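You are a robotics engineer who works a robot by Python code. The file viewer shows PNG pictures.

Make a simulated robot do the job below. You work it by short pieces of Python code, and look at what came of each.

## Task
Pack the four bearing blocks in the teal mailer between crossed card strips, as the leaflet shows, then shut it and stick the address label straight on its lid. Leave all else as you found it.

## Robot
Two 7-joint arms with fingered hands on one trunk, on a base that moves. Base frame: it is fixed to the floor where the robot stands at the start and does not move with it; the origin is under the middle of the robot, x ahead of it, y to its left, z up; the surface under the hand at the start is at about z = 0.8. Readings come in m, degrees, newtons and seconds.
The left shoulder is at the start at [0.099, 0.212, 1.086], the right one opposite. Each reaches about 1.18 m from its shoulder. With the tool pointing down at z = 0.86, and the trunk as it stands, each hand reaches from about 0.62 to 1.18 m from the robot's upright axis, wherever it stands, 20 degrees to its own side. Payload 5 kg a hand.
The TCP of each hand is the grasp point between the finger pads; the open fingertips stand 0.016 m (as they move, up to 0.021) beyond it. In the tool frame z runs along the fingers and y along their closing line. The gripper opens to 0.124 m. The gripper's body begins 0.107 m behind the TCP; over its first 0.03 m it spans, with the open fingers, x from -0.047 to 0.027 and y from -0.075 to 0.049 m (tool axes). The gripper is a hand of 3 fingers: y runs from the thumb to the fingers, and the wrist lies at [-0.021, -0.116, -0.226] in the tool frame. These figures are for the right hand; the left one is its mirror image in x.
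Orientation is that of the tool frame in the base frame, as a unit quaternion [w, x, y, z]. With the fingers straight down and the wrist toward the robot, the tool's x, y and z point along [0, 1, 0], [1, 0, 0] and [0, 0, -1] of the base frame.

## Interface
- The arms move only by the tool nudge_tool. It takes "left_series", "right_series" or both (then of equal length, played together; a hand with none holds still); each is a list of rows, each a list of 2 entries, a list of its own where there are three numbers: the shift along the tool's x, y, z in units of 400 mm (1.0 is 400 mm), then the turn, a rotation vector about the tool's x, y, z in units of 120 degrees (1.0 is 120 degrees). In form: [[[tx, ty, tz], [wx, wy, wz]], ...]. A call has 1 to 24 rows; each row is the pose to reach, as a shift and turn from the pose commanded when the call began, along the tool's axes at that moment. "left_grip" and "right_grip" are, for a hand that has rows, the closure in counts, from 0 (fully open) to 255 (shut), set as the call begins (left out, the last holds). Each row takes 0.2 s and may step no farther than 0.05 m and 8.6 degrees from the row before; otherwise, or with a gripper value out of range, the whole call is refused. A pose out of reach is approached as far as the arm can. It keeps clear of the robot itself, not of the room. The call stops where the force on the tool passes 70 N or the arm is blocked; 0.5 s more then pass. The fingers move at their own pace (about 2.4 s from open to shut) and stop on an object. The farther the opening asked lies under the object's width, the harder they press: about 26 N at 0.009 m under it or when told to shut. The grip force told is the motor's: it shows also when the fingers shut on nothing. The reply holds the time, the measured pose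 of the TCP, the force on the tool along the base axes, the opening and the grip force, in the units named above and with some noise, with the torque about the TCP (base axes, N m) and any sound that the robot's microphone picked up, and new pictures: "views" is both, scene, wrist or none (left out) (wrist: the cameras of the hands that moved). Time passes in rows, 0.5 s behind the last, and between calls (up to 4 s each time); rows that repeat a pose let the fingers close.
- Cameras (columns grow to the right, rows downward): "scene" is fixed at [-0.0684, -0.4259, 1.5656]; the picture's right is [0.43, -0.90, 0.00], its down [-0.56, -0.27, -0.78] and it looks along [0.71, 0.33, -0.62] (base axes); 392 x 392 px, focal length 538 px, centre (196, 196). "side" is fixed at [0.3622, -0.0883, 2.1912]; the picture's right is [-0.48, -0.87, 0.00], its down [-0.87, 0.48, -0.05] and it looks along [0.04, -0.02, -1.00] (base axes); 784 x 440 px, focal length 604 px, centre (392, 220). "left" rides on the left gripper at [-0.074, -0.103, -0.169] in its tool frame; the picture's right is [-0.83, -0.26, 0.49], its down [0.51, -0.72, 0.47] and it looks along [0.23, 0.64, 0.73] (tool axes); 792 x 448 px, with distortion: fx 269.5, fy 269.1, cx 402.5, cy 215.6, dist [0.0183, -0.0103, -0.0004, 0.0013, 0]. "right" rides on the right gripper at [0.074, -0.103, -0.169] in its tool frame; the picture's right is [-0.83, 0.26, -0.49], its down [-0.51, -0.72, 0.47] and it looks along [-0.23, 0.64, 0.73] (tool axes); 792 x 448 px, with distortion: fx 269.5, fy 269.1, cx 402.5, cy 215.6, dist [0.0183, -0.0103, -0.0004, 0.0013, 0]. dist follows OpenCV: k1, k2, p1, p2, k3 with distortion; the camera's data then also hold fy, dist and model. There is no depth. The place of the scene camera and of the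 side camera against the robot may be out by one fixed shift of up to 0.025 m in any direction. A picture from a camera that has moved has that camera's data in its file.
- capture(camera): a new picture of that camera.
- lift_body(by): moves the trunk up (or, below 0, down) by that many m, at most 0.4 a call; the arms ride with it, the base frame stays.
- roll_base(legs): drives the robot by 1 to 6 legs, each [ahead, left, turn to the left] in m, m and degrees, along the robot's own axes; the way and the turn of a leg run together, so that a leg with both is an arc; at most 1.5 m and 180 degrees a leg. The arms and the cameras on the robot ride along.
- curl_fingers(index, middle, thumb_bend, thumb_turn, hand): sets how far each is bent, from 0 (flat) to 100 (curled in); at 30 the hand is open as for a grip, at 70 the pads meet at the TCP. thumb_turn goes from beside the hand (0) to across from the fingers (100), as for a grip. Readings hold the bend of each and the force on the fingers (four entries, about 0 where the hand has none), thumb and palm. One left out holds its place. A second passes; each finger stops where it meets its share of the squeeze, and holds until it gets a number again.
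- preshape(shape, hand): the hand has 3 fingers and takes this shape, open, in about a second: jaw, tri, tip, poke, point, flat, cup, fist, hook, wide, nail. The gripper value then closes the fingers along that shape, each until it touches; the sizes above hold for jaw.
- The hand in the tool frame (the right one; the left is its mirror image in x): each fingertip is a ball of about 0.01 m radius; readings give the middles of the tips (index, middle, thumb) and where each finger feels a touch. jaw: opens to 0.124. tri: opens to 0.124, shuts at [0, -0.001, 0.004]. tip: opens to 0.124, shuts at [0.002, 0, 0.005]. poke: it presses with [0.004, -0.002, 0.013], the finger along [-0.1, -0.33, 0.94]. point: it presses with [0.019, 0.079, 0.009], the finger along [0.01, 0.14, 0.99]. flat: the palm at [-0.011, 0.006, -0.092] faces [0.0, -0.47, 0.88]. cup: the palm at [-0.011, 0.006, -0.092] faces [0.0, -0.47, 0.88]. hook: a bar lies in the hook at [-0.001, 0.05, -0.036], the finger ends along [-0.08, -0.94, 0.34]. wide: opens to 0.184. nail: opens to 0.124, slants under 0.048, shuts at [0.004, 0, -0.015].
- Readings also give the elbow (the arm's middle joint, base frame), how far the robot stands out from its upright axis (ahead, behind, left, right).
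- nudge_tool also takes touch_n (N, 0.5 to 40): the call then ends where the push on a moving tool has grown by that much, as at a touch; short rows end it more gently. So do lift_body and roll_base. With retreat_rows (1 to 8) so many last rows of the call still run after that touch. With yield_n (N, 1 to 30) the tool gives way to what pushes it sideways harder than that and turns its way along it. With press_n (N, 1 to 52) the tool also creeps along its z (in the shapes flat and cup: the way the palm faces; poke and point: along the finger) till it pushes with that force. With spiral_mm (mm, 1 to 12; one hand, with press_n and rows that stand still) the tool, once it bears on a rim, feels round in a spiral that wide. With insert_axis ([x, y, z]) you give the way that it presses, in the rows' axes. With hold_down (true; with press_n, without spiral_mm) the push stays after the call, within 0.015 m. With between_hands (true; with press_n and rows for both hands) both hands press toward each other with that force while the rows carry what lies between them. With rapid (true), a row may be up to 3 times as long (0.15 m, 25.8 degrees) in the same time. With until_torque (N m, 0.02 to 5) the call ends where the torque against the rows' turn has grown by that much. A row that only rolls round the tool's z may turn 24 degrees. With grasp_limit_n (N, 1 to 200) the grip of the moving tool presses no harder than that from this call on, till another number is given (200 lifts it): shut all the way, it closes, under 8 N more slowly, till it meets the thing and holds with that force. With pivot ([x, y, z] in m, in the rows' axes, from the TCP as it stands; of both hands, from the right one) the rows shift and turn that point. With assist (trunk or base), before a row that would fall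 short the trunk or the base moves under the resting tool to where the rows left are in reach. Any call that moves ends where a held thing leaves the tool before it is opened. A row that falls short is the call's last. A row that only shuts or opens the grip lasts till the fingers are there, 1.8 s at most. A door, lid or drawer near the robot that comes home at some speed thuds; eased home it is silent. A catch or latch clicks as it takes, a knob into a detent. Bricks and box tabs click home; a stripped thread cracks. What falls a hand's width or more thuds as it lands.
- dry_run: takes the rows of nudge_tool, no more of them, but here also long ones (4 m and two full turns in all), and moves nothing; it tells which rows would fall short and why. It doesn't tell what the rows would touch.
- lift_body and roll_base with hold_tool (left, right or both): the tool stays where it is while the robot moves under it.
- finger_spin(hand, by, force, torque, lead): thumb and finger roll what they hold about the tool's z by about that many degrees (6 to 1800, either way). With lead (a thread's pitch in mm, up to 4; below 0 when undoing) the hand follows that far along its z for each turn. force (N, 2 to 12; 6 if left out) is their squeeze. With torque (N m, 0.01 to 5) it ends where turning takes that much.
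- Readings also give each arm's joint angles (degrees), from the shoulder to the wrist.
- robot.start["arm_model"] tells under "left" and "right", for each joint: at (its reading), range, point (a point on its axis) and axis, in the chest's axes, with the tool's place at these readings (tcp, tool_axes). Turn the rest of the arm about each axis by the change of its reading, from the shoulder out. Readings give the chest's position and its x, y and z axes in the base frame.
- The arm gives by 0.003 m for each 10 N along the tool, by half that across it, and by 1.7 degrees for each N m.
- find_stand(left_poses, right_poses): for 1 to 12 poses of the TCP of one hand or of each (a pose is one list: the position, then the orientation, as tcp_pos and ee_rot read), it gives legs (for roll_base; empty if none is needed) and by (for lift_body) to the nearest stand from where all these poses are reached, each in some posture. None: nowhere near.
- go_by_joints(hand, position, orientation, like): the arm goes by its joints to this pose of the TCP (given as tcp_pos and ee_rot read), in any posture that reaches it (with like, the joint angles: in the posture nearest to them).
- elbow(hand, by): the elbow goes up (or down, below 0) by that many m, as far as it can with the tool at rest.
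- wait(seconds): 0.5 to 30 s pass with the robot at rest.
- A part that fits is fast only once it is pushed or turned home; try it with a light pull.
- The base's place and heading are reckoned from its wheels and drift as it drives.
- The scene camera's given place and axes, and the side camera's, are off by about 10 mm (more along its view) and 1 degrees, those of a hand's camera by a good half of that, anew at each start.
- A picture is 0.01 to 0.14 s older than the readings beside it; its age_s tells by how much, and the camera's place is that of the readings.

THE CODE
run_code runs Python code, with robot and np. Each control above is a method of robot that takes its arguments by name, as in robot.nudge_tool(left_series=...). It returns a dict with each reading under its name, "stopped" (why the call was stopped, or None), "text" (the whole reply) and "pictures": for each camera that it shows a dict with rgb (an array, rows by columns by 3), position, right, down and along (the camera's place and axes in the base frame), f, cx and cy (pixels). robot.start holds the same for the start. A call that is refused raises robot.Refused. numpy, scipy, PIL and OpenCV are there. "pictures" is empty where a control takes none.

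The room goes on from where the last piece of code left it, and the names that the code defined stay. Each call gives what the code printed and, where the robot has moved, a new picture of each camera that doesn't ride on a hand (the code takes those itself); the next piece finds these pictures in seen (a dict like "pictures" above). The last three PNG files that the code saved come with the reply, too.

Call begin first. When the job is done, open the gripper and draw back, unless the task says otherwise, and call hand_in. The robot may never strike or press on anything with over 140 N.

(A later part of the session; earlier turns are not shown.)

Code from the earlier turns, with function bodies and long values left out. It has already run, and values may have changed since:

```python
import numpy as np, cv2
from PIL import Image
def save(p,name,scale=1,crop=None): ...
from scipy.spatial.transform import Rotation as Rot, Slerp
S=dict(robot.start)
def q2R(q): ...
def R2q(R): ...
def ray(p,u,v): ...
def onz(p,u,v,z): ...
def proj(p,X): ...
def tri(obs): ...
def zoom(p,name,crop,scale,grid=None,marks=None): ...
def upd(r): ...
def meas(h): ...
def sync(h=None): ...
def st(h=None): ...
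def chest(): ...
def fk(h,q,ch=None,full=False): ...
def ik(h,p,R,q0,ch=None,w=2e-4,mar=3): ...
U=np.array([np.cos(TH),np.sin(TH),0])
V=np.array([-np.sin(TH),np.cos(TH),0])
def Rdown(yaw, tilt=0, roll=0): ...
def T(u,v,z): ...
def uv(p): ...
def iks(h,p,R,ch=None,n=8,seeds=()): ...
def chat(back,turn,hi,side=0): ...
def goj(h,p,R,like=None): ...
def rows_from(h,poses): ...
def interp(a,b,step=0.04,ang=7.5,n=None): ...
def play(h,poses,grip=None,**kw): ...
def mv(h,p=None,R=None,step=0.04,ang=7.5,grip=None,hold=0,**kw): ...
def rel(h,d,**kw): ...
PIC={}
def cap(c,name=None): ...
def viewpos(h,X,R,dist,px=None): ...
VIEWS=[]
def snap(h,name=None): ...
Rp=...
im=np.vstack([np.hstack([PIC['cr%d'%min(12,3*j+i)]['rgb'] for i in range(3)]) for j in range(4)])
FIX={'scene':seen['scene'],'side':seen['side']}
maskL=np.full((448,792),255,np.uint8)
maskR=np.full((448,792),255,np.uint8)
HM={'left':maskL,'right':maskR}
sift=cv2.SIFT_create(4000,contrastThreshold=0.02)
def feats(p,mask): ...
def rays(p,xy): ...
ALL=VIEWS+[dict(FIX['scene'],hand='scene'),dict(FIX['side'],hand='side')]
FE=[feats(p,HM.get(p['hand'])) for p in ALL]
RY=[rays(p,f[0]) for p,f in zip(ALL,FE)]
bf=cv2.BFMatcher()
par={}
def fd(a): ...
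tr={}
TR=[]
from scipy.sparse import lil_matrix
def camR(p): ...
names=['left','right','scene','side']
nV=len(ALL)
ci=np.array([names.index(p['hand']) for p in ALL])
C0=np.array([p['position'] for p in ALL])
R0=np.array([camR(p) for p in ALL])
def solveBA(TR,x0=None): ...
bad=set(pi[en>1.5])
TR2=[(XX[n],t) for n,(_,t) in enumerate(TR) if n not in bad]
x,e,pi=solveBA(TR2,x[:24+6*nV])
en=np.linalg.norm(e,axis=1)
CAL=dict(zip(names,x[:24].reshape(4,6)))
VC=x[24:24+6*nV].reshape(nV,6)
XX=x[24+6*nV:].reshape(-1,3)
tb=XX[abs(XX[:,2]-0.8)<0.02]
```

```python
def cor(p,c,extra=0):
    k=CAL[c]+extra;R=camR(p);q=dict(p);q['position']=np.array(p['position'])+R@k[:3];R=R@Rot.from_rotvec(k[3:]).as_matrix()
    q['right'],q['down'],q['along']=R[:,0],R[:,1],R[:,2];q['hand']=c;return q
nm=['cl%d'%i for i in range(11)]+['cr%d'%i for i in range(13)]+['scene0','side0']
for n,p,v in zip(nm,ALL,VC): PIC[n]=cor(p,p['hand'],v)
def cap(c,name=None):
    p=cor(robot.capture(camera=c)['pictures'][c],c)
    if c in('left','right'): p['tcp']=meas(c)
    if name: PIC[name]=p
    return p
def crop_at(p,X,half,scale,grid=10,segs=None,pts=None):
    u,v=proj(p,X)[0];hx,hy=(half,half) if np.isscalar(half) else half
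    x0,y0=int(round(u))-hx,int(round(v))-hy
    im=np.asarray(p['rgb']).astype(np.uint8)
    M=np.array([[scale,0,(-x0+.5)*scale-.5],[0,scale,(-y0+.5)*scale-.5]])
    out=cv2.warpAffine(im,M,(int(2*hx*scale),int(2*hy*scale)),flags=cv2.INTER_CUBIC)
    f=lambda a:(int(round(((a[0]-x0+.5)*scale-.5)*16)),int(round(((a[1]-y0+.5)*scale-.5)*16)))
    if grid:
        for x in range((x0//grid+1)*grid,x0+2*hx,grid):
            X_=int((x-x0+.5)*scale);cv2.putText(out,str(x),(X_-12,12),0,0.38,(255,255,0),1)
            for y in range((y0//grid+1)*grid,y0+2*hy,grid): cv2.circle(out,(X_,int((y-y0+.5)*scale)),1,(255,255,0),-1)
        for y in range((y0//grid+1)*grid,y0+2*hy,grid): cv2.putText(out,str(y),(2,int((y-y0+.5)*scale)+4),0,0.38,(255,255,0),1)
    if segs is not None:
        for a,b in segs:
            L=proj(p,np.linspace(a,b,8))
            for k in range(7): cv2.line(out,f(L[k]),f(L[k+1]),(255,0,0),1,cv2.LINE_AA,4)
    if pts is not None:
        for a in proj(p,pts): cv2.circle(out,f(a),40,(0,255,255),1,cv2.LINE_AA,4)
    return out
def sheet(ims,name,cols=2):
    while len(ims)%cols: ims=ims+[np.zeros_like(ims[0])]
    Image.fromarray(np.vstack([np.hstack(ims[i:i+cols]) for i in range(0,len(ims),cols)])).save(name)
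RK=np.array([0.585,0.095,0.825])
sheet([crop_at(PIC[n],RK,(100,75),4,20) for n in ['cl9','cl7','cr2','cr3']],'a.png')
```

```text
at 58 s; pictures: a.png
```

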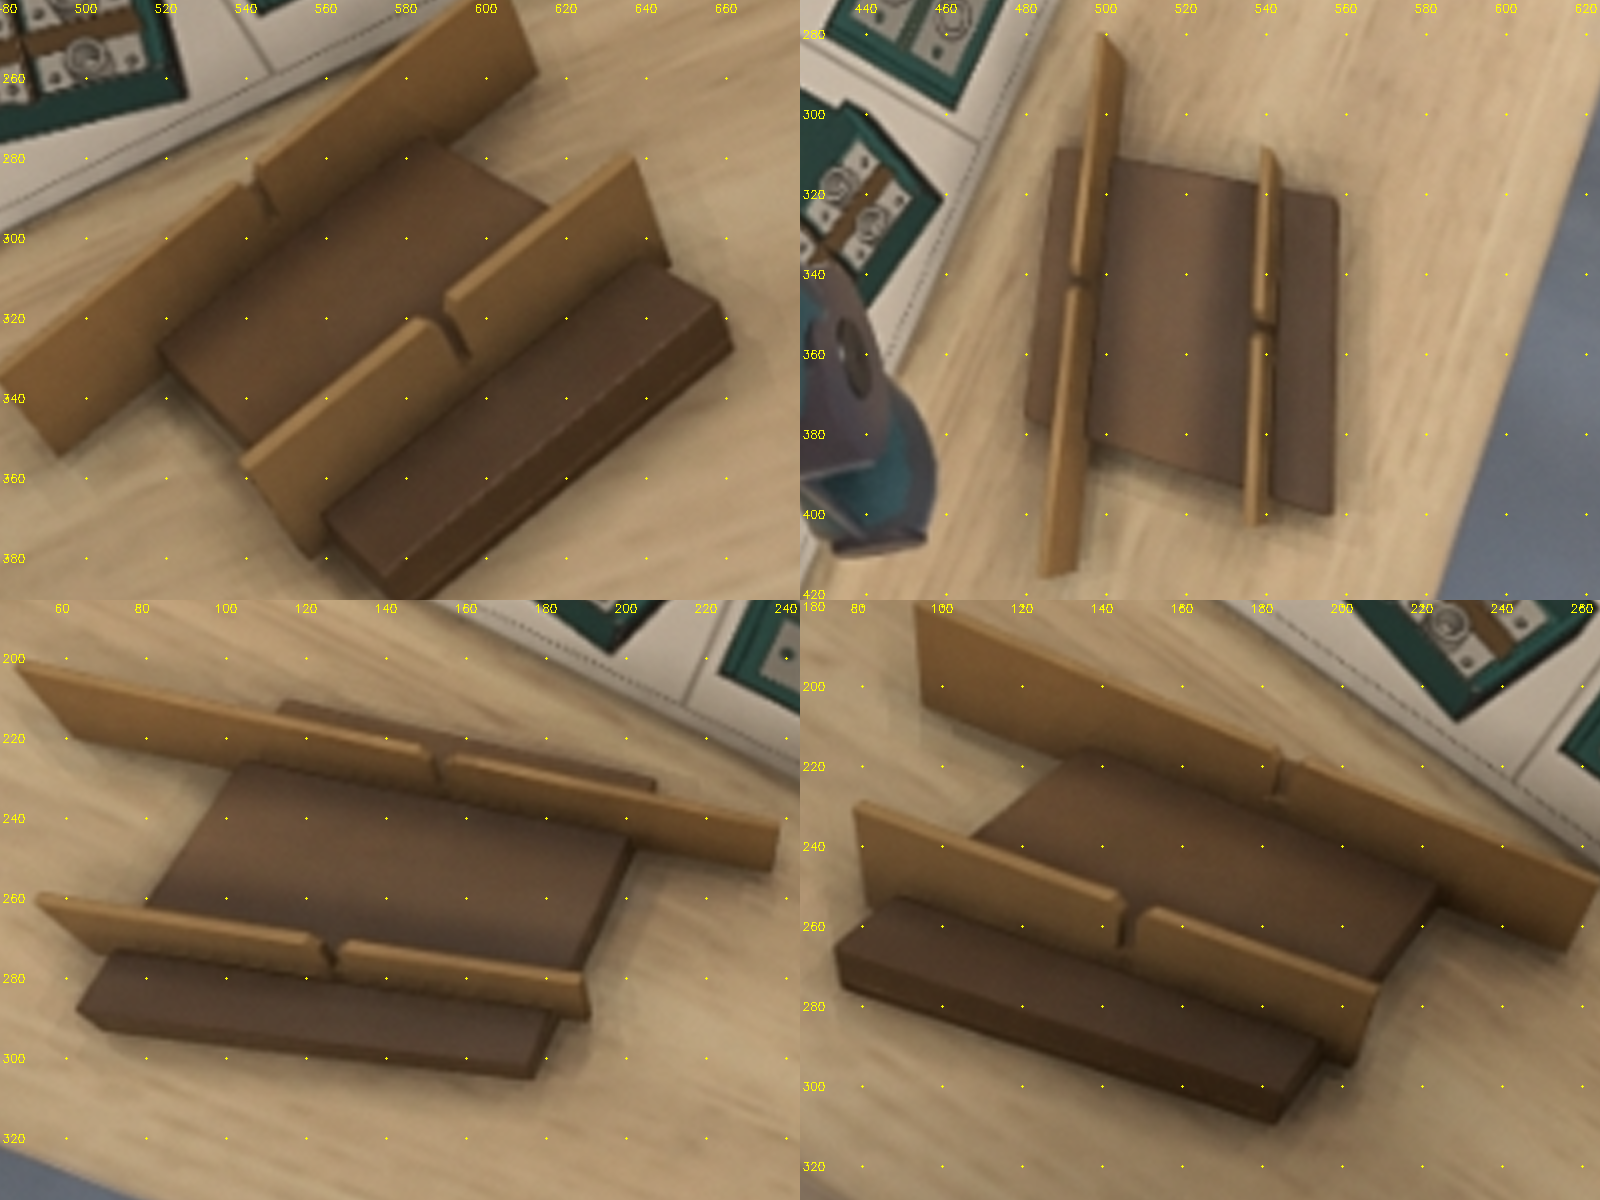

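```python
def TT(label,**kw):
    X,e=tri([(PIC[k],*v) for k,v in kw.items()]);print(label,X,'uv',uv(X),'res mm',(np.array(e)*1000).round(1));return X
sTL=TT('sTL',cl9=(539.5,356),cr2=(53,260),cr3=(78.5,230),cl7=(537,402.5))
sTR=TT('sTR',cl9=(636.5,280.5),cr2=(188.5,279.5),cr3=(209,275.5),cl7=(540.5,308.5))
sBR=TT('sBR',cr2=(191,290),cr3=(203,295),cl9=(646,307))
sS=TT('slotbot',cl9=(594.5,331),cr2=(126.5,277.5),cr3=(145,265.5))
lTL=TT('lTL',cr2=(48,201),cl7=(485.5,416))
lBL=TT('lBL',cl9=(493,355),cr2=(63,219.5),cr3=(95.5,205),cl7=(492.5,414))
lTR=TT('lTR',cr2=(238,241),cr3=(265,248),cl7=(499,279.5))
lBR=TT('lBR',cl9=(613,258.5),cr2=(236,253.5),cr3=(255.5,266.5),cl7=(505,287))
lS=TT('lslot',cl9=(546.5,295.5),cr2=(153.5,231),cr3=(183,228.5))
rFL=TT('rackFL',cr2=(62.5,287.5),cr3=(73.5,265.5),cl7=(556.5,400))
rFR=TT('rackFR',cr3=(185,300),cl7=(557.5,321.5),cl9=(658,316))
for a,b in[(sTR,sTL),(lTR,lTL),(lBR,lBL),(rFR,rFL)]: d=b-a;print(np.linalg.norm(d),np.degrees(np.arctan2(d[1],d[0])),(a+b)/2)
BX=T(.575,0,.87)
sheet([crop_at(PIC[n],BX,(160,140),2.5,20) for n in ['cl1','cl6','cr0','cr8']],'a.png')
```

```text
sTL [0.5671 0.1571 0.8503] uv [0.4731 0.3499 0.8503] res mm [0.6 0.4 0.4 0.5]
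sTR [0.5605 0.043  0.8485] uv [0.5078 0.241  0.8485] res mm [1.1 0.9 0.7 0.6]
sBR [0.5605 0.0426 0.8062] uv [0.508  0.2406 0.8062] res mm [0.3 0.4 0.6]
slotbot [0.5625 0.1013 0.8306] uv [0.4889 0.2962 0.8306] res mm [0.1 0.5 0.5]
lTL [0.6284 0.1868 0.8515] uv [0.5197 0.3996 0.8515] res mm [1.1 1.1]
lBL [0.6298 0.1881 0.8065] uv [0.5206 0.4013 0.8065] res mm [0.  0.5 0.2 0.4]
lTR [0.6172 0.0052 0.8515] uv [0.5744 0.226  0.8515] res mm [0.3 0.2 0.3]
lBR [0.6167 0.0053 0.8083] uv [0.5738 0.2259 0.8083] res mm [0.2 0.2 0.3 0.1]
lslot [0.6229 0.0973 0.829 ] uv [0.5466 0.3141 0.829 ] res mm [0.4 0.9 1. ]
rackFL [0.5478 0.1503 0.8214] uv [0.4575 0.3366 0.8214] res mm [0.8 0.5 0.6]
rackFR [0.5415 0.0531 0.8221] uv [0.4865 0.2437 0.8221] res mm [0.8 0.3 0.6]
0.11435178629383615 86.68602833906176 [0.5638 0.1001 0.8494]
0.18200925410990362 86.48108993991296 [0.6228 0.096  0.8515]
0.18322837076590326 85.88323275759114 [0.6232 0.0967 0.8074]
0.0973319247822157 86.30990731322092 [0.5446 0.1017 0.8218]
at 58 s; pictures: a.png
```

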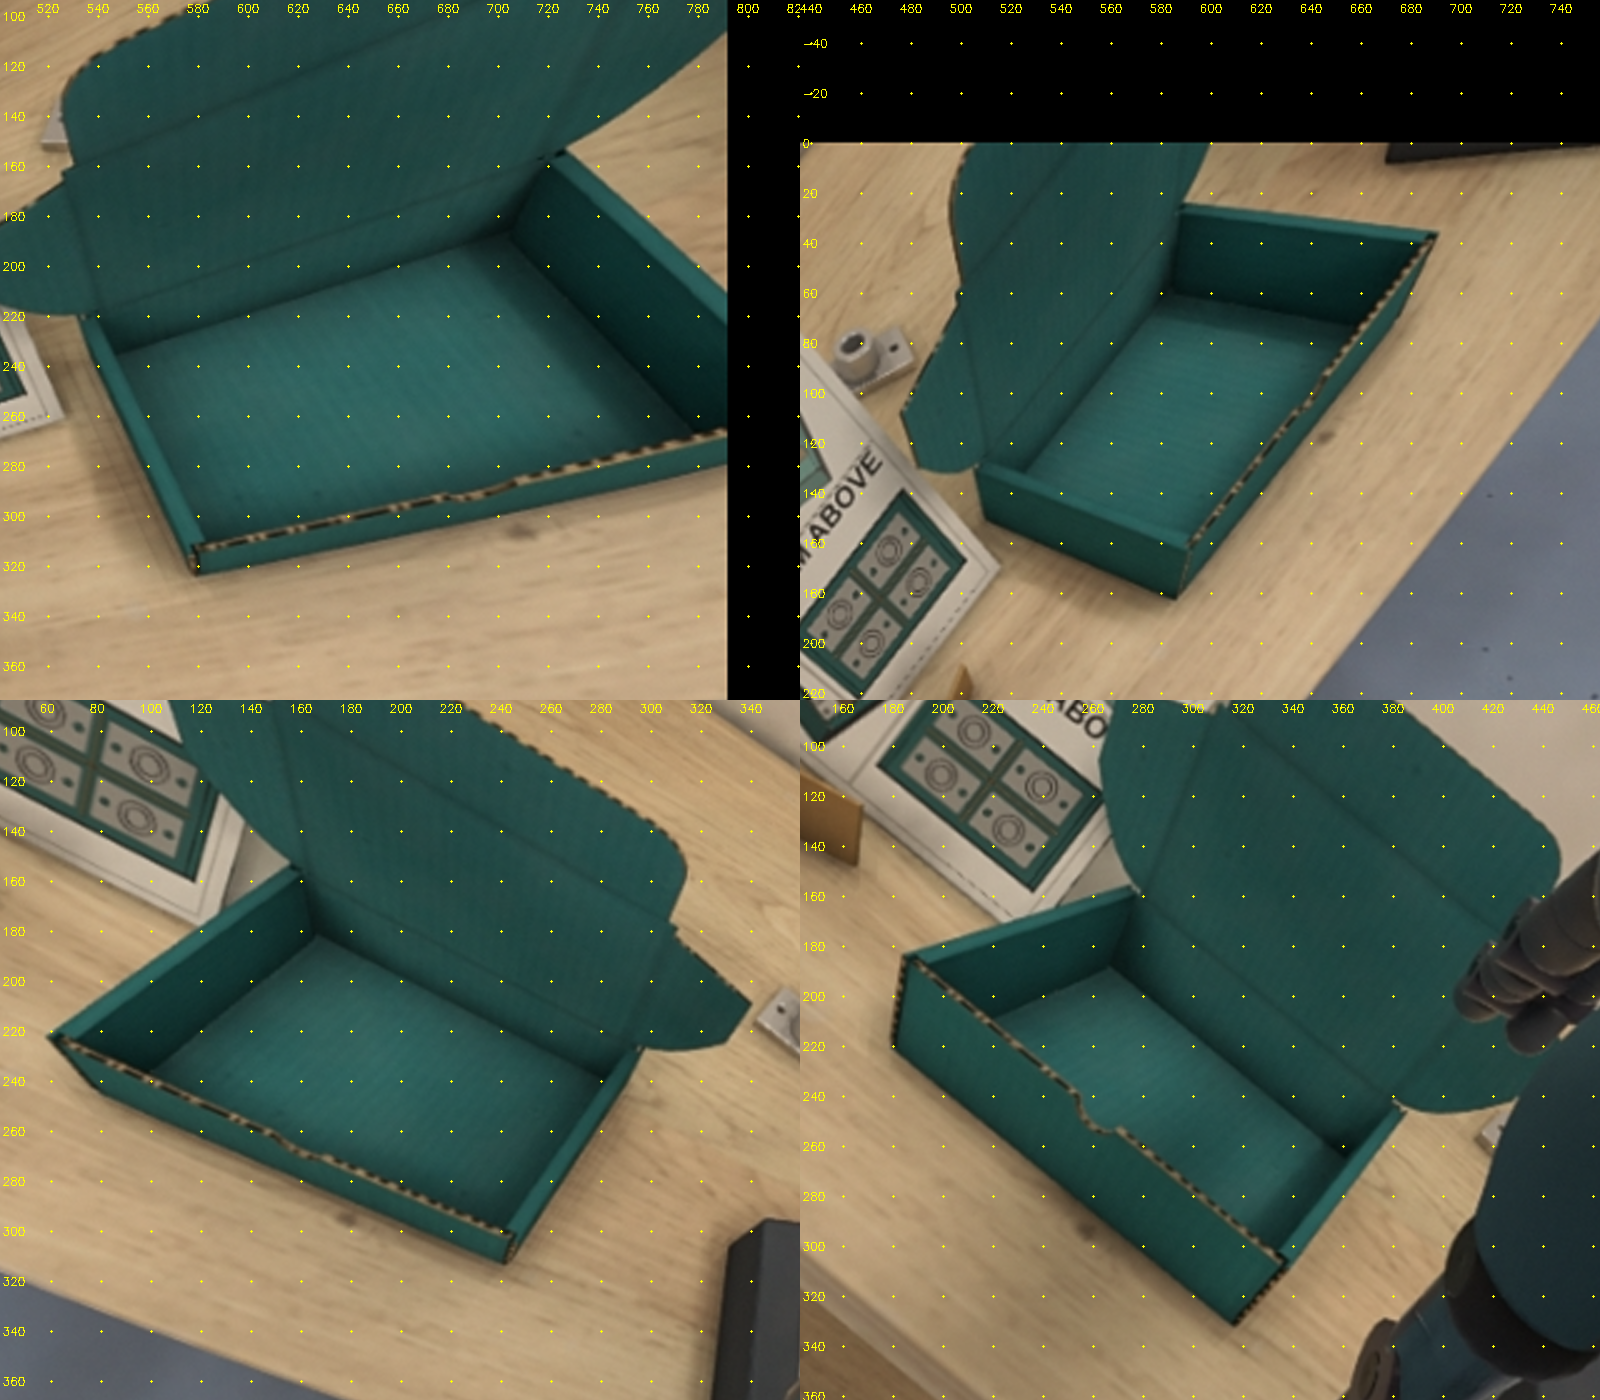

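```python
bFLt=TT('FLt',cl1=(576.5,313),cl6=(591,162),cr0=(59,222),cr8=(183,184))
bFLb=TT('FLb',cl1=(578.5,323.5),cl6=(585,182),cr8=(179.5,220))
bFRt=TT('FRt',cl6=(691,36.5),cr0=(245.5,303),cr8=(336.5,309))
bFRb=TT('FRb',cr0=(241.5,313),cr8=(316,331.5))
bBLt=TT('BLt',cl1=(532,220),cl6=(505,129),cr0=(155.5,155),cr8=(273,156))
bBRt=TT('BRt',cl1=(727,153.5),cl6=(589,24),cr0=(296.5,226.5),cr8=(385,245))
iBL=TT('iBL',cr0=(166,181),cr8=(266,188))
iBR=TT('iBR',cl1=(705,186),cl6=(583,61))
sheet([crop_at(PIC[n],T(.65,0,.96),(160,140),2.5,20) for n in ['cl7','cl8','cr7','cr8']],'a.png')
sheet([crop_at(PIC[n],T(.65,0,.96),(160,140),2.5,20) for n in ['cl2','cr0','cr1','cr4']],'b.png')
```

```text
FLt [ 0.5183 -0.0779  0.8662] uv [0.5118 0.1131 0.8662] res mm [1.6 0.3 0.2 1.7]
FLb [ 0.5188 -0.0785  0.8034] uv [0.5125 0.1127 0.8034] res mm [0.5 0.7 0.6]
FRt [ 0.4424 -0.2807  0.8655] uv [ 0.5136 -0.1035  0.8655] res mm [0.7 1.1 0.5]
FRb [ 0.4435 -0.2804  0.8024] uv [ 0.5146 -0.1028  0.8024] res mm [0.2 0.2]
BLt [ 0.6431 -0.1243  0.8657] uv [0.645  0.1145 0.8657] res mm [1.  2.3 2.  1.7]
BRt [ 0.5676 -0.3268  0.868 ] uv [ 0.647  -0.1017  0.868 ] res mm [1.  1.1 0.9 0.8]
iBL [ 0.6411 -0.1298  0.8017] uv [0.645  0.1086 0.8017] res mm [0.1 0.1]
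iBR [ 0.5706 -0.3318  0.7883] uv [ 0.6516 -0.1053  0.7883] res mm [0.9 0.9]
at 58 s; pictures: a.png, b.png
```

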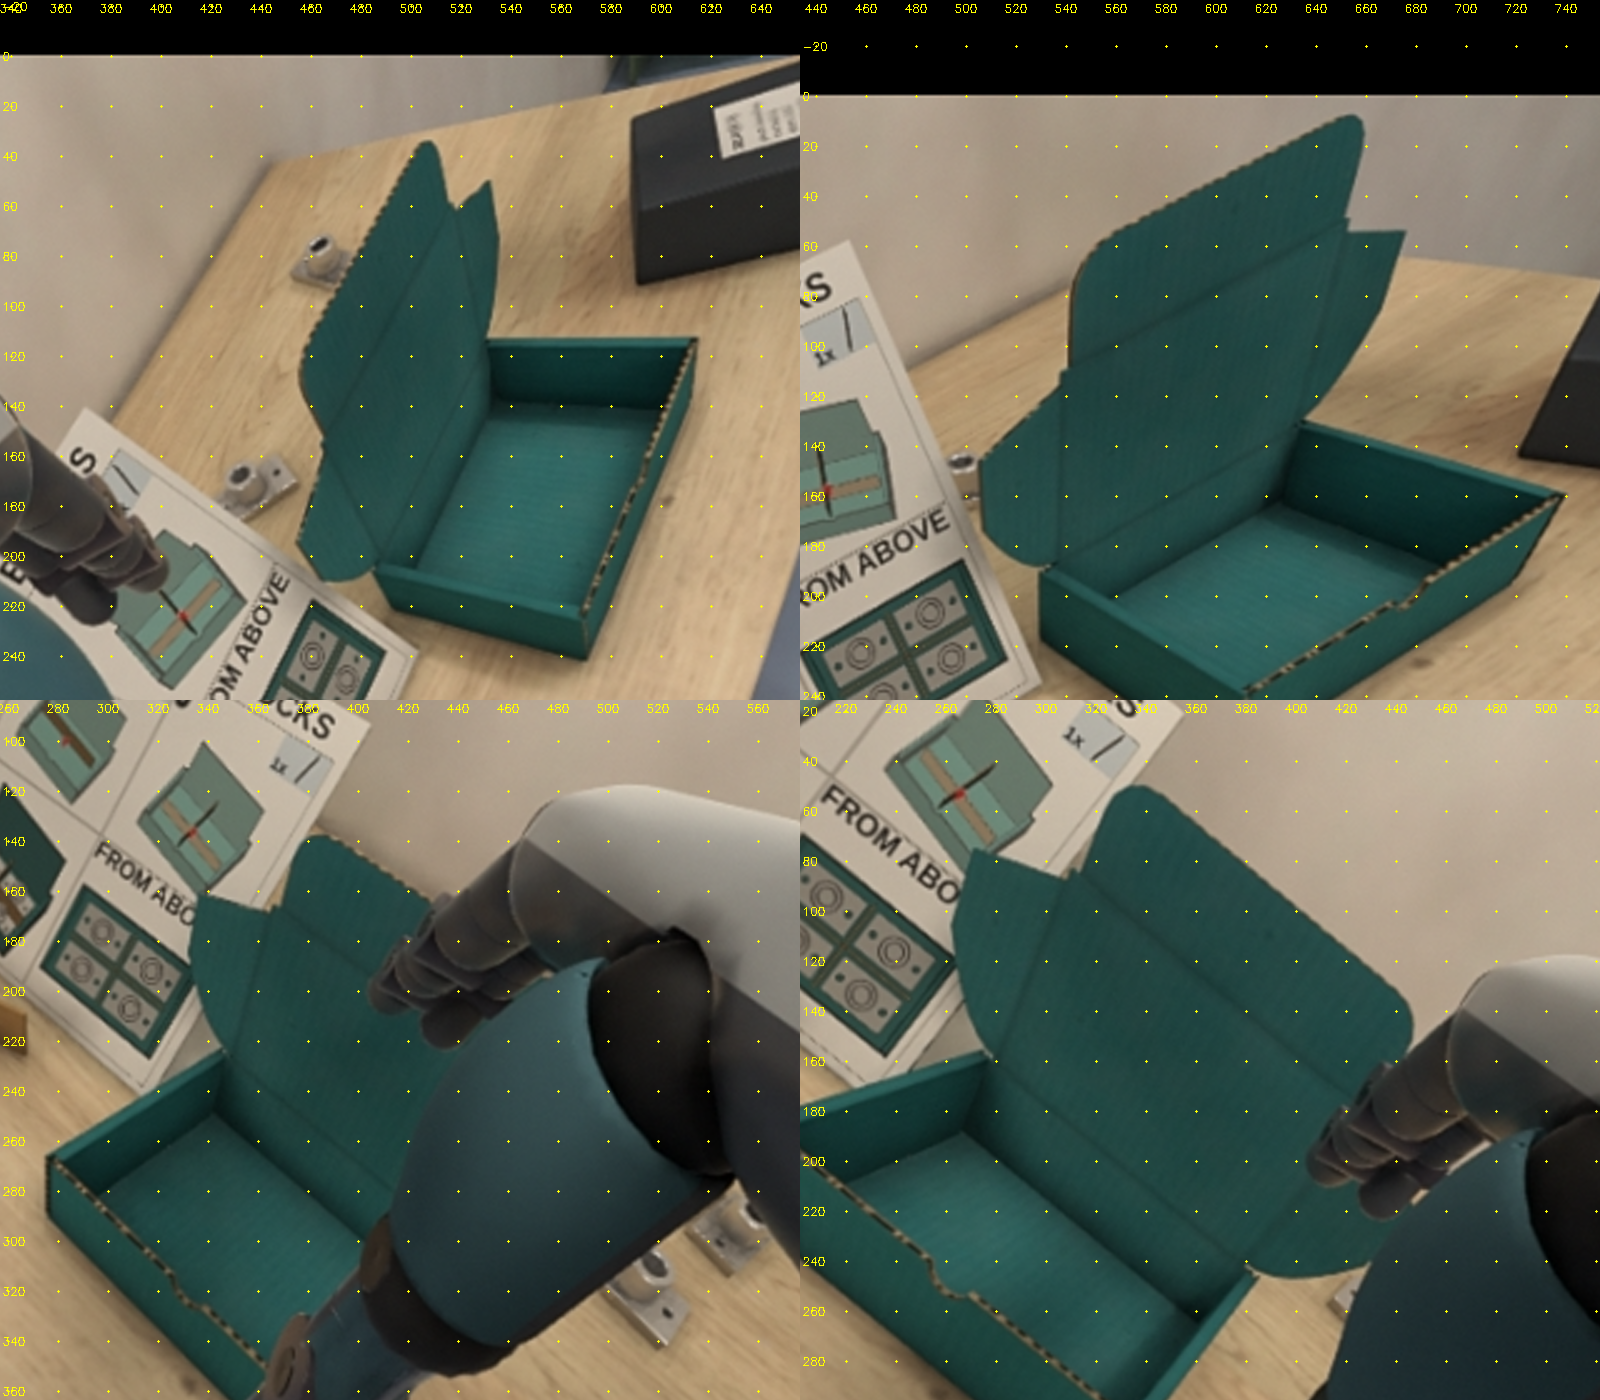

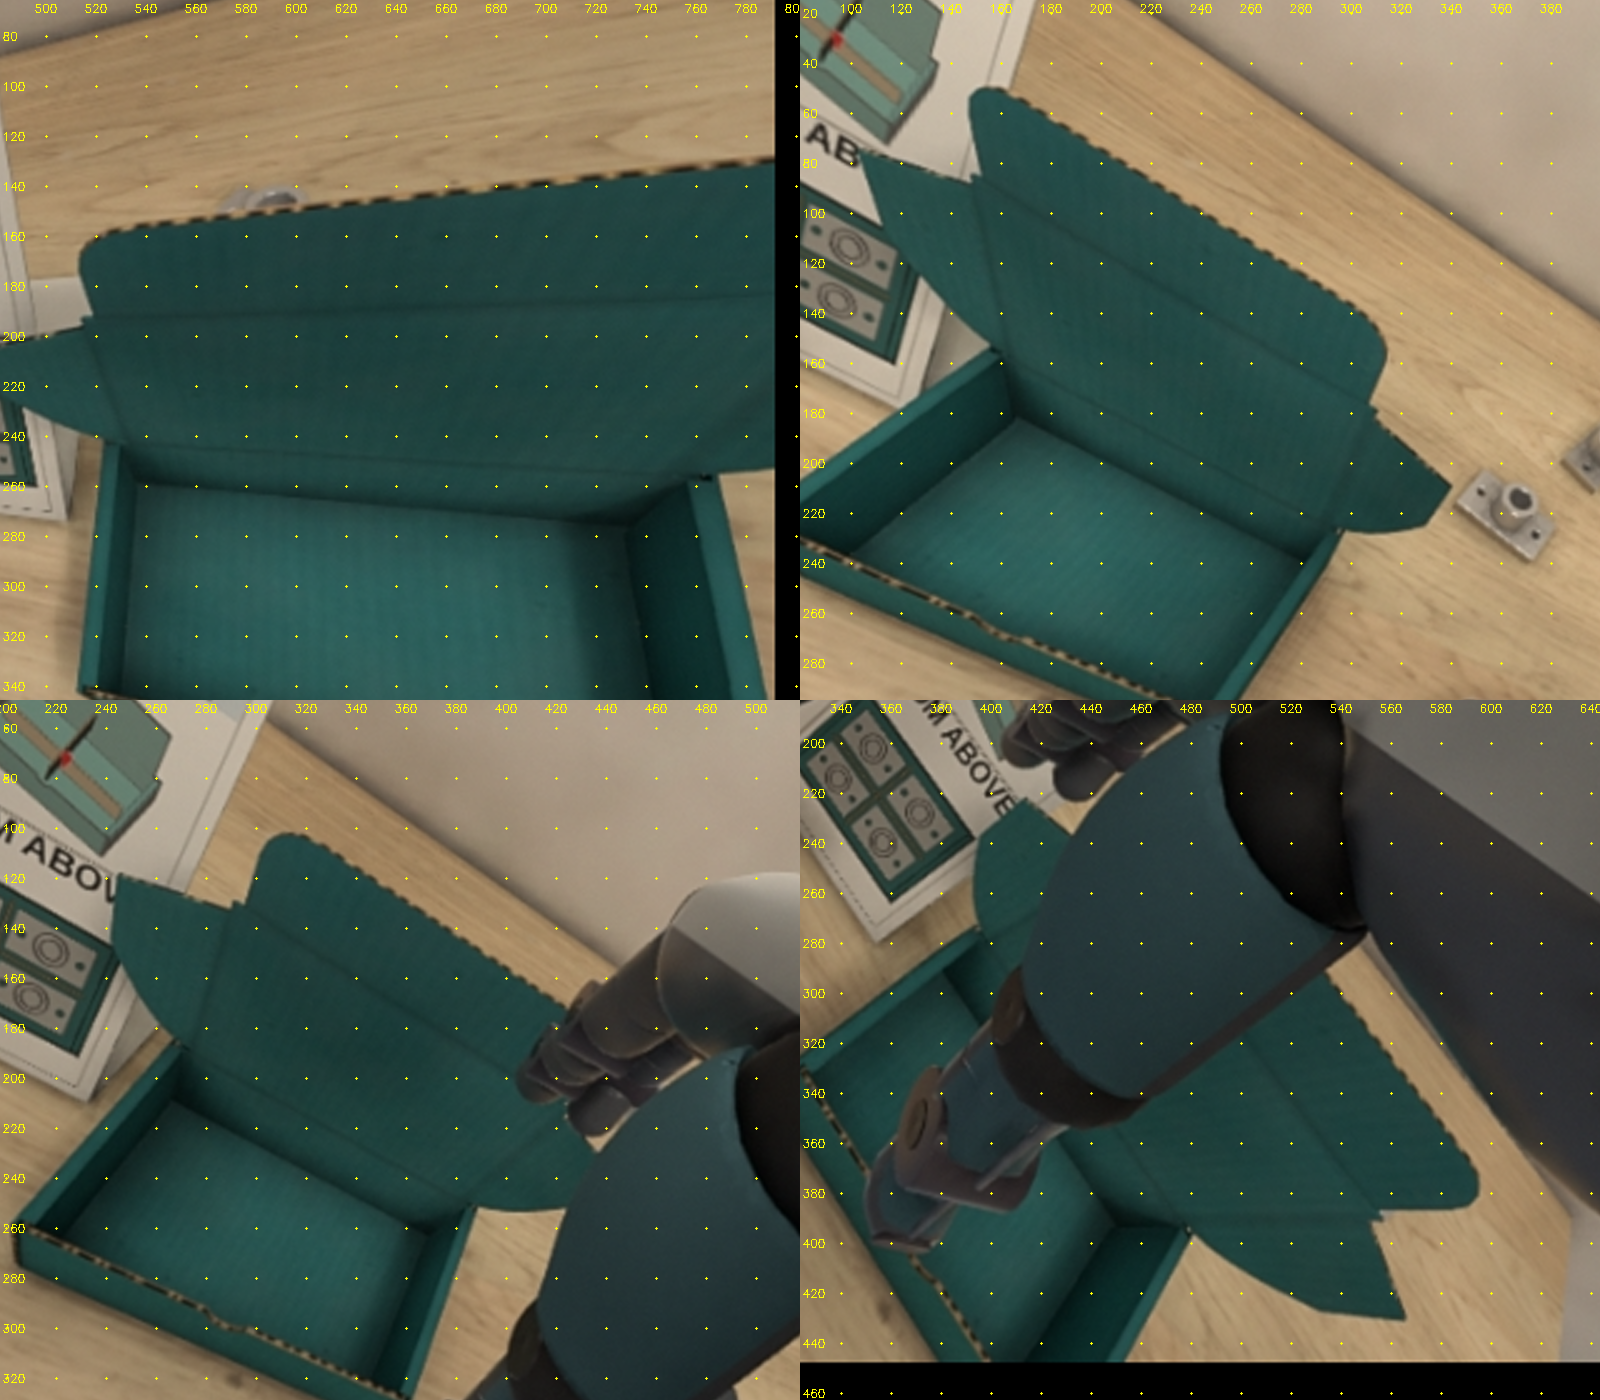

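```python
e1=TT('earL tip',cl7=(454,196),cl8=(505,147),cr7=(337,161),cr8=(271,75.5),cr0=(103.5,73.5),cr1=(245,118))
e2=TT('earR tip',cl7=(531,49.5),cl8=(676,54),cr0=(340,209),cr4=(566,430.5))
e3=TT('earR 2nd',cl8=(666,85),cr0=(329,225),cr4=(532,427))
c1=TT('lid TL',cl7=(464.5,155),cl8=(538,109.5),cr8=(311,84),cr0=(148,85),cr1=(291,129),cl2=(514.5,192.5))
c2=TT('lid TR',cl8=(653,48.5),cr0=(310.5,178.5),cr4=(557,390),cl7=(518,58))
i2=TT('iBR',cl2=(733,276),cr1=(368,260),cr4=(451,393),cl8=(623,162),cl7=(533,137))
i1=TT('iBL',cl2=(536,259),cr1=(268,208),cr7=(343,248),cr0=(166,181))
f1=TT('flap TL',cr0=(159,50),cr8=(341,50.5),cr1=(318,102.5),cl8=(553,60),cl2=(524,159))
sd=PIC['side0'];sc=PIC['scene0']
zoom(sd,'a.png',(170,0,530,100),4,10)
sheet([crop_at(PIC[n],T(.52,-.3,.86),(90,80),4,20) for n in ['cr10','cr11','cr1','side0']],'b.png')
sheet([crop_at(PIC[n],T(.8,-.23,.82),(70,50),5,10) for n in ['cr10','cr0','cr11','side0']],'c.png')
```

```text
earL tip [ 0.659  -0.0848  0.9681] uv [0.6456 0.157  0.9681] res mm [0.6 0.8 1.  0.9 1.  0.3]
earR tip [ 0.5527 -0.3667  0.9697] uv [ 0.6474 -0.1443  0.9697] res mm [0.4 1.1 0.8 0.4]
earR 2nd [ 0.5516 -0.3656  0.9241] uv [ 0.646  -0.1436  0.9241] res mm [0.5 0.6 0.4]
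lid TL [ 0.6392 -0.1354  0.9952] uv [0.6452 0.1027 0.9952] res mm [0.3 1.3 1.1 1.  0.6 0.7]
lid TR [ 0.5707 -0.3172  0.9959] uv [ 0.6465 -0.0916  0.9959] res mm [1.  0.7 0.5 2. ]
iBR [ 0.57   -0.3181  0.8079] uv [ 0.6462 -0.0927  0.8079] res mm [2.3 4.  2.8 1.7 0.6]
iBL [ 0.6361 -0.1329  0.811 ] uv [0.6415 0.1039 0.811 ] res mm [1.6 1.3 1.1 0.8]
flap TL [ 0.6328 -0.1525  1.0494] uv [0.6454 0.0844 1.0494] res mm [0.2 1.4 0.4 0.7 1. ]
at 58 s; pictures: a.png, b.png, c.png
```

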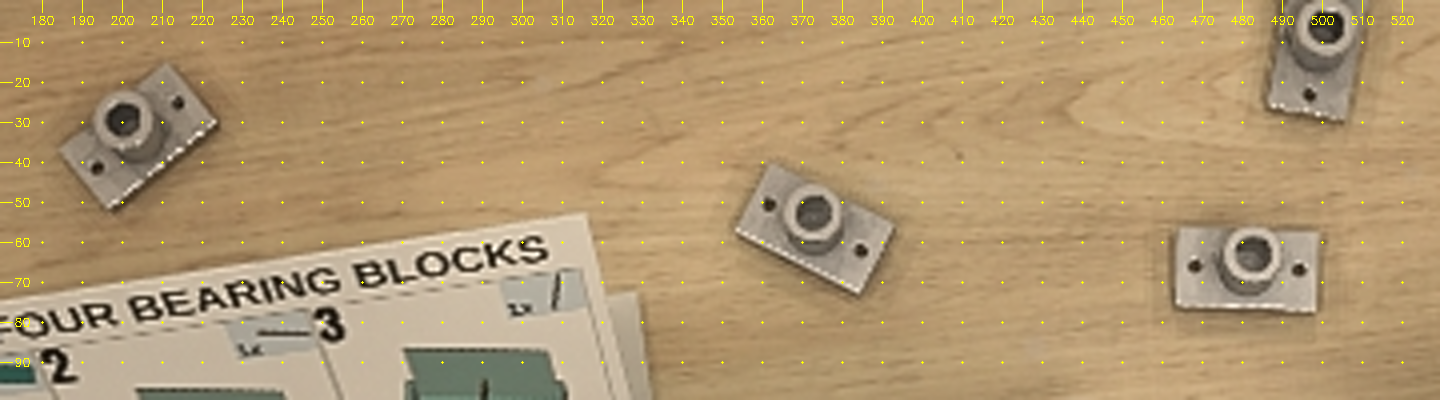

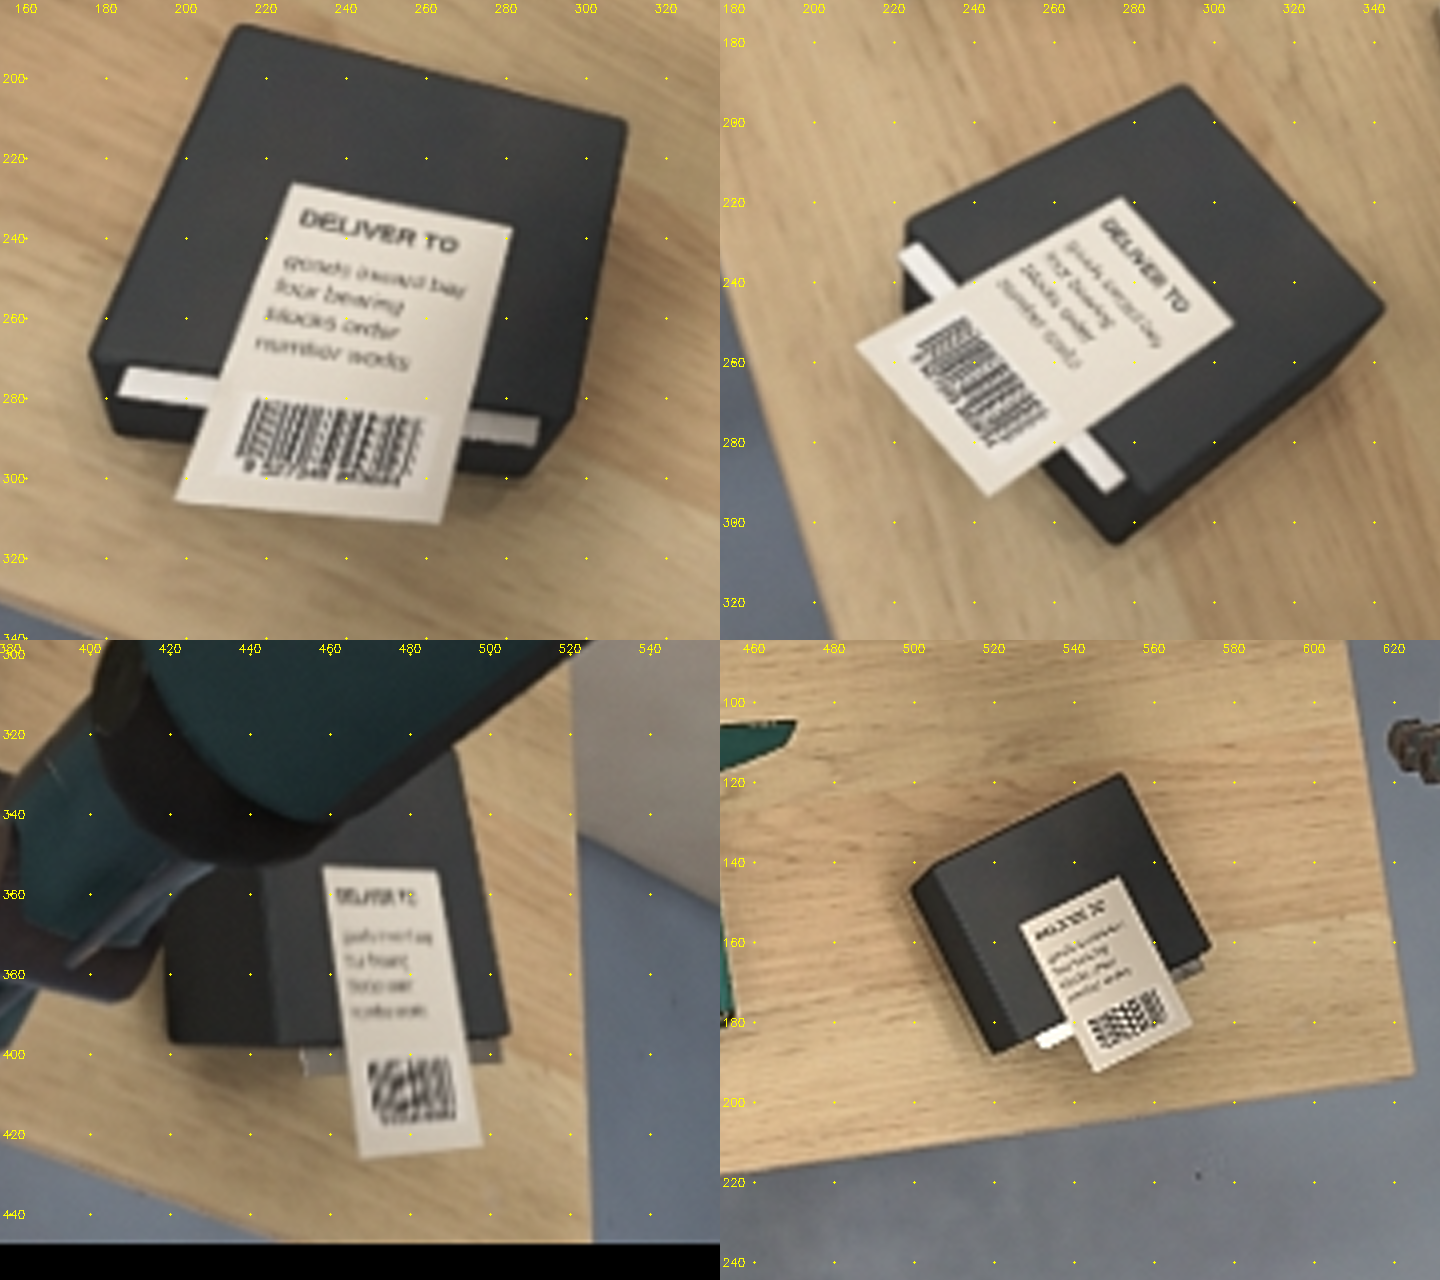

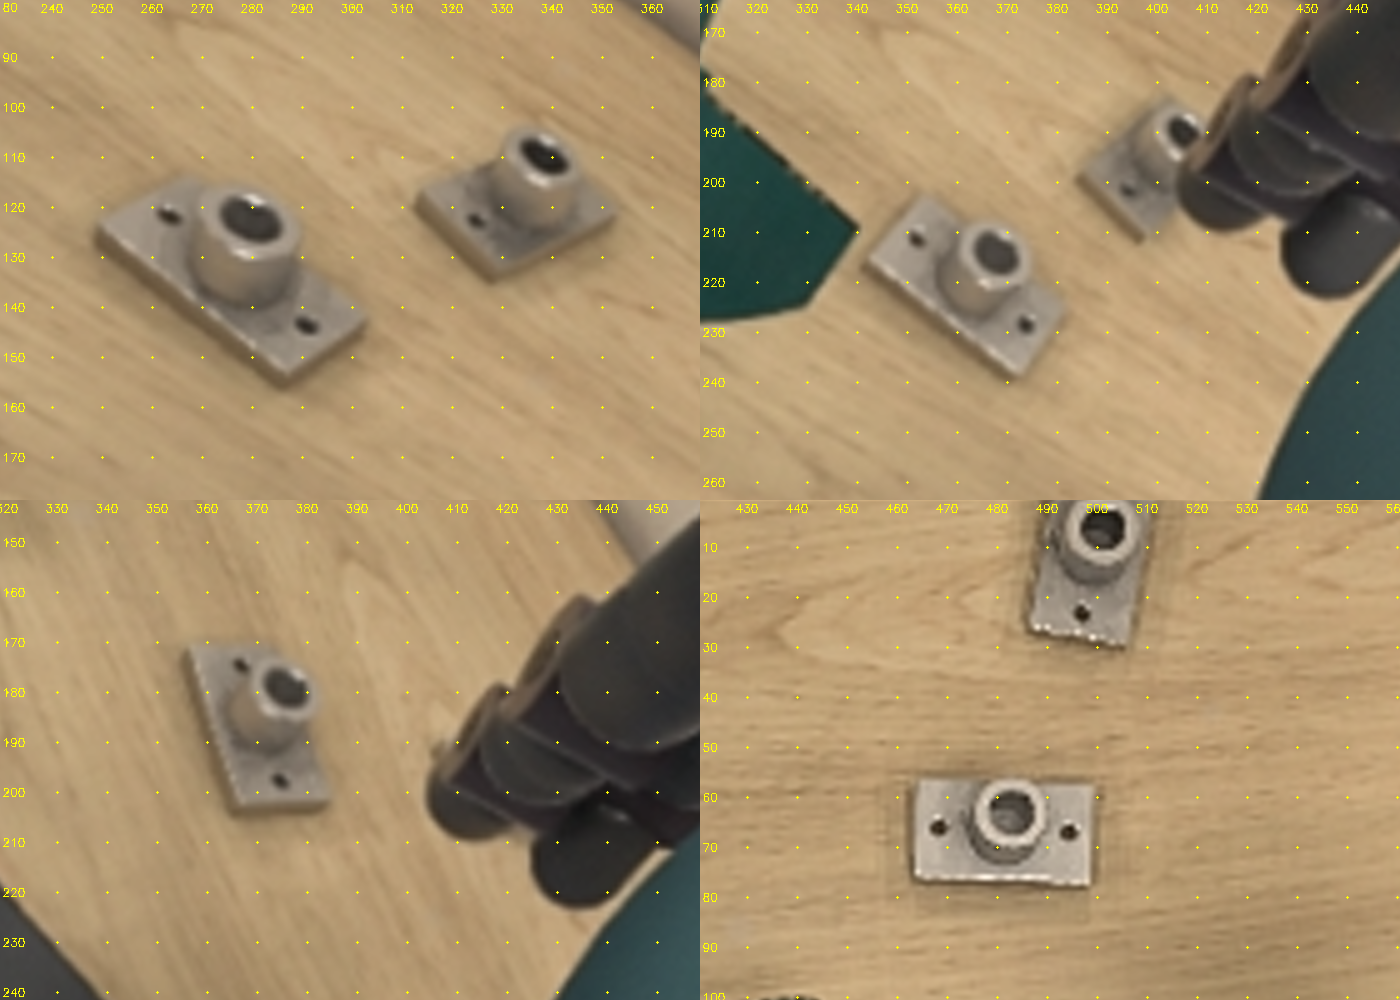

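```python
Cb=TT('C boss',cr10=(279.7,122.2),cr0=(367.8,214),cr11=(375.7,178.8),side0=(483,63))
Ch1=TT('C h1',cr10=(263.4,121.7),cr0=(352,211.4),cr11=(366.7,174.6),side0=(468.3,66))
Ch2=TT('C h2',cr10=(290.9,143.7),cr0=(373.7,228.5),cr11=(374.7,197.7),side0=(494.3,67))
Db=TT('D boss',cr10=(338,109.6),cr0=(405,189.6),side0=(501,6))
Dh=TT('D h',cr10=(325,122.6),cr0=(394.3,201.5),side0=(496.9,23.2))
zb,zh=Cb[2],(Ch1[2]+Ch2[2])/2
for n,b,h1,h2 in[('A',(200.3,29.5),(193.7,41.2),(214,25.3)),('B',(373,52.7),(361.7,50.5),(384.7,62))]:
    a,c=onz(sd,*h1,zh),onz(sd,*h2,zh);print(n,uv(onz(sd,*b,zb)),uv((a+c)/2),np.degrees(np.arctan2(*(a-c)[[1,0]])),np.linalg.norm(a-c))
print([uv(onz(sd,u,v,zh)) for u,v in[(463.5,56.3),(499.3,57.3),(498.5,77),(463.3,75.8)]])
print('boss dia',np.linalg.norm(onz(sd,475.5,63,zb)-onz(sd,490.3,63,zb)))
La=[TT('lab TL',cr10=(226.5,226),cr11=(277,218.5),cr1=(458,353),side0=(526,155.5)),
TT('lab TR',cr10=(281.7,237.3),cr11=(305,250),cr1=(486.5,354),side0=(551.5,143.5)),
TT('lab BR',cr10=(263.5,311.3),cr11=(243.7,293.7),cr1=(498.3,423),side0=(569.5,180.5)),
TT('lab BL',cr10=(196.8,305.3),cr11=(210.3,256),cr1=(467.5,426.3),side0=(545.7,192.5))]
TT('bar L',cr10=(182.5,279.5),cr11=(221,234),cr1=(453.5,405.5));TT('bar R',cr10=(287.5,292),cr11=(272.5,292.7),cr1=(503,402))
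TT('disp FL',cr10=(175.5,269),cr11=(222.5,224.5),cr1=(446.5,397.5));TT('disp BR',cr10=(310.5,210.5),cr11=(343,246),side0=(552,117.5))
TT('leaf TR',side0=(316,53),scene0=(243,120),cl8=(453.5,57.5),cr7=(405,93));TT('leaf TL',side0=(97,87),scene0=(106.5,52));TT('leaf BR',side0=(340,153),cl8=(530,234),cr7=(314,240));TT('leaf BL',side0=(160,179),scene0=(67,172))
print('table',uv(onz(sd,625,193,.8)),uv(onz(sd,145,260,.8)),uv(onz(PIC['cl7'],445,43,.8)))
```

```text
C boss [ 0.6439 -0.4661  0.8395] uv [ 0.7682 -0.2043  0.8395] res mm [0.1 0.5 0.1 0.6]
C h1 [ 0.6593 -0.4406  0.8128] uv [ 0.7734 -0.175   0.8128] res mm [0.2 0.1 0.2 0.4]
C h2 [ 0.6289 -0.492   0.8125] uv [ 0.7634 -0.234   0.8125] res mm [0.2 0.3 0.1 0.4]
D boss [ 0.7402 -0.5652  0.8379] uv [ 0.8935 -0.2624  0.8379] res mm [0.5 1.1 1.3]
D h [ 0.7157 -0.5468  0.8132] uv [ 0.8641 -0.254   0.8132] res mm [0.1 0.2 0.3]
A [0.9297 0.4214 0.8395] [0.9309 0.4218 0.8127] 100.24737187750027 0.0597711973895066
B [0.8246 0.0386 0.8395] [0.8253 0.0391 0.8127] 34.56746784945702 0.059699415085092085
[array([ 0.7976, -0.1675,  0.8127]), array([ 0.7844, -0.2489,  0.8127]), array([ 0.7391, -0.2407,  0.8127]), array([ 0.7525, -0.1608,  0.8127])]
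boss dia 0.03341096137471496
lab TL [ 0.4119 -0.4404  0.8757] uv [ 0.5424 -0.2635  0.8757] res mm [0.2 0.1 0.6 0.4]
lab TR [ 0.409  -0.5008  0.8767] uv [ 0.5613 -0.321   0.8767] res mm [0.1 0.4 0.4 0.7]
lab BR [ 0.3189 -0.497   0.8758] uv [ 0.4759 -0.3497  0.8758] res mm [0.4 0.1 0.7 0.6]
lab BL [ 0.3212 -0.4375  0.8765] uv [ 0.4567 -0.2934  0.8765] res mm [0.6 0.1 0.6 0.7]
bar L [ 0.3462 -0.419   0.8742] uv [ 0.4734 -0.2671  0.8742] res mm [0.7 0.8 0.4]
bar R [ 0.3422 -0.518   0.8741] uv [ 0.5052 -0.361   0.8741] res mm [0.5 0.4 0.2]
disp FL [ 0.356  -0.4094  0.8731] uv [ 0.4791 -0.2546  0.8731] res mm [0.5 0.2 0.3]
disp BR [ 0.4583 -0.5311  0.8743] uv [ 0.6182 -0.3316  0.8743] res mm [0.2 0.4 0.2]
leaf TR [ 0.7641 -0.137   1.0661] uv [0.7624 0.1459 1.0661] res mm [0.5 0.5 0.9 0.2]
leaf TL [0.9053 0.2557 1.067 ] uv [0.7535 0.5632 1.067 ] res mm [1. 1.]
leaf BR [ 0.6228 -0.0835  0.8137] uv [0.6114 0.1452 0.8137] res mm [2.  1.6 1.8]
leaf BL [0.7715 0.3106 0.7974] uv [0.6089 0.5665 0.7974] res mm [0.2 0.2]
table [ 0.4368 -0.4938  0.8   ] [0.4271 0.6205 0.8   ] [ 1.0939 -0.4867  0.8   ]
at 58 s; pictures: none, as the robot has not moved
```

```python
def Ryz(y,z):
    z=np.array(z,float);z/=np.linalg.norm(z);y=np.array(y,float);y-=z*(y@z);y/=np.linalg.norm(y);return np.stack([np.cross(y,z),y,z],1)
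def chk(h,p,R,q0=None,lab=''):
    q,e=ik(h,p,R,S[h+'_joint angles'] if q0 is None else q0);pts=fk(h,q,full=True)[2]
    print(lab,h,'e %.4f'%e,q.round(0),'elbow uv',uv(pts[3]).round(3),'wrist',uv(pts[5]).round(3));return q
for uu in(.45,.55):
  for zz in (1.1,1.2):
    chk('left',T(uu,0,zz),Ryz(U,-V));chk('right',T(uu,0,zz),Ryz(U,V))
chk('left',T(.547,.31,.84),Rdown(-3.7),lab='pick');chk('left',T(.49,.3,.84),Rdown(-3.7),lab='pick');chk('left',T(.58,.03,.84),Rdown(-20.5),lab='place')
chk('right',T(.548,.0,.84),Rdown(69.5),lab='place short')
st()
```

```text
left e 0.0001 [ 78.  61. -98. 129. 110.  25.  41.] elbow uv [0.178 0.616 1.219] wrist [0.334 0.226 1.079]
 right e 0.0000 [ 19.  42. -27. 129.  65. -18.  67.] elbow uv [ 0.017 -0.518  0.978] wrist [ 0.334 -0.226  1.079]
 left e 0.0001 [  97.   64. -108.  136.  128.   26.   35.] elbow uv [0.189 0.626 1.3  ] wrist [0.334 0.226 1.179]
 right e 0.0000 [ 25.  38. -20. 136.  57. -32.  82.] elbow uv [ 0.054 -0.498  0.97 ] wrist [ 0.334 -0.226  1.179]
 left e 0.0000 [ 76.  56. -89. 116. 101.  16.  55.] elbow uv [0.21  0.589 1.196] wrist [0.434 0.225 1.079]
 right e 0.0000 [ 34.  42. -35. 116.  79. -15.  59.] elbow uv [ 0.107 -0.514  1.002] wrist [ 0.434 -0.226  1.079]
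 left e 0.0001 [  95.   58. -100.  122.  120.   18.   46.] elbow uv [0.226 0.601 1.286] wrist [0.434 0.226 1.179]
 right e 0.0000 [ 38.  39. -28. 122.  66. -27.  77.] elbow uv [ 0.134 -0.499  1.002] wrist [ 0.434 -0.226  1.179]
pick left e 0.0000 [  84.   62. -102.  115.   27.  -63.   92.] elbow uv [0.187 0.619 1.246] wrist [0.43  0.296 1.065]
pick left e 0.0000 [  83.   65. -103.  122.   23.  -67.   97.] elbow uv [0.164 0.631 1.247] wrist [0.373 0.286 1.065]
place left e 0.0000 [ 84.  35. -99. 107.  28. -71.  88.] elbow uv [0.334 0.456 1.186] wrist [0.464 0.05  1.065]
place short right e 0.0000 [ 60.  32. -61.  94.  79. -66. -44.] elbow uv [ 0.269 -0.44   1.06 ] wrist [ 0.57  -0.116  1.066]
left p [0.6639 0.3345 1.1506] y [ 0.985 -0.175 -0.001] z [-0.002 -0.004 -1.   ] F [0.0, 0.5, -0.1] T [0.03, -0.02, 0.0] w 0.124 gf 0.1 
    q [117.5, 92.6, -97.8, 116.1, 69.6, -64.3, 38.6] elb [0.2128, 0.6616, 1.3435]
right p [ 0.3237 -0.5523  1.1196] y [ 0.932 -0.361  0.005] z [ 0.006  0.002 -1.   ] F [0.7, -0.1, 0.1] T [0.02, -0.01, -0.01] w 0.1238 gf 0.0 
    q [58.9, 84.3, -41.5, 127.0, 62.5, -66.9, 45.9] elb [-0.2195, -0.6508, 1.3101]
at 58 s; pictures: none, as the robot has not moved
```

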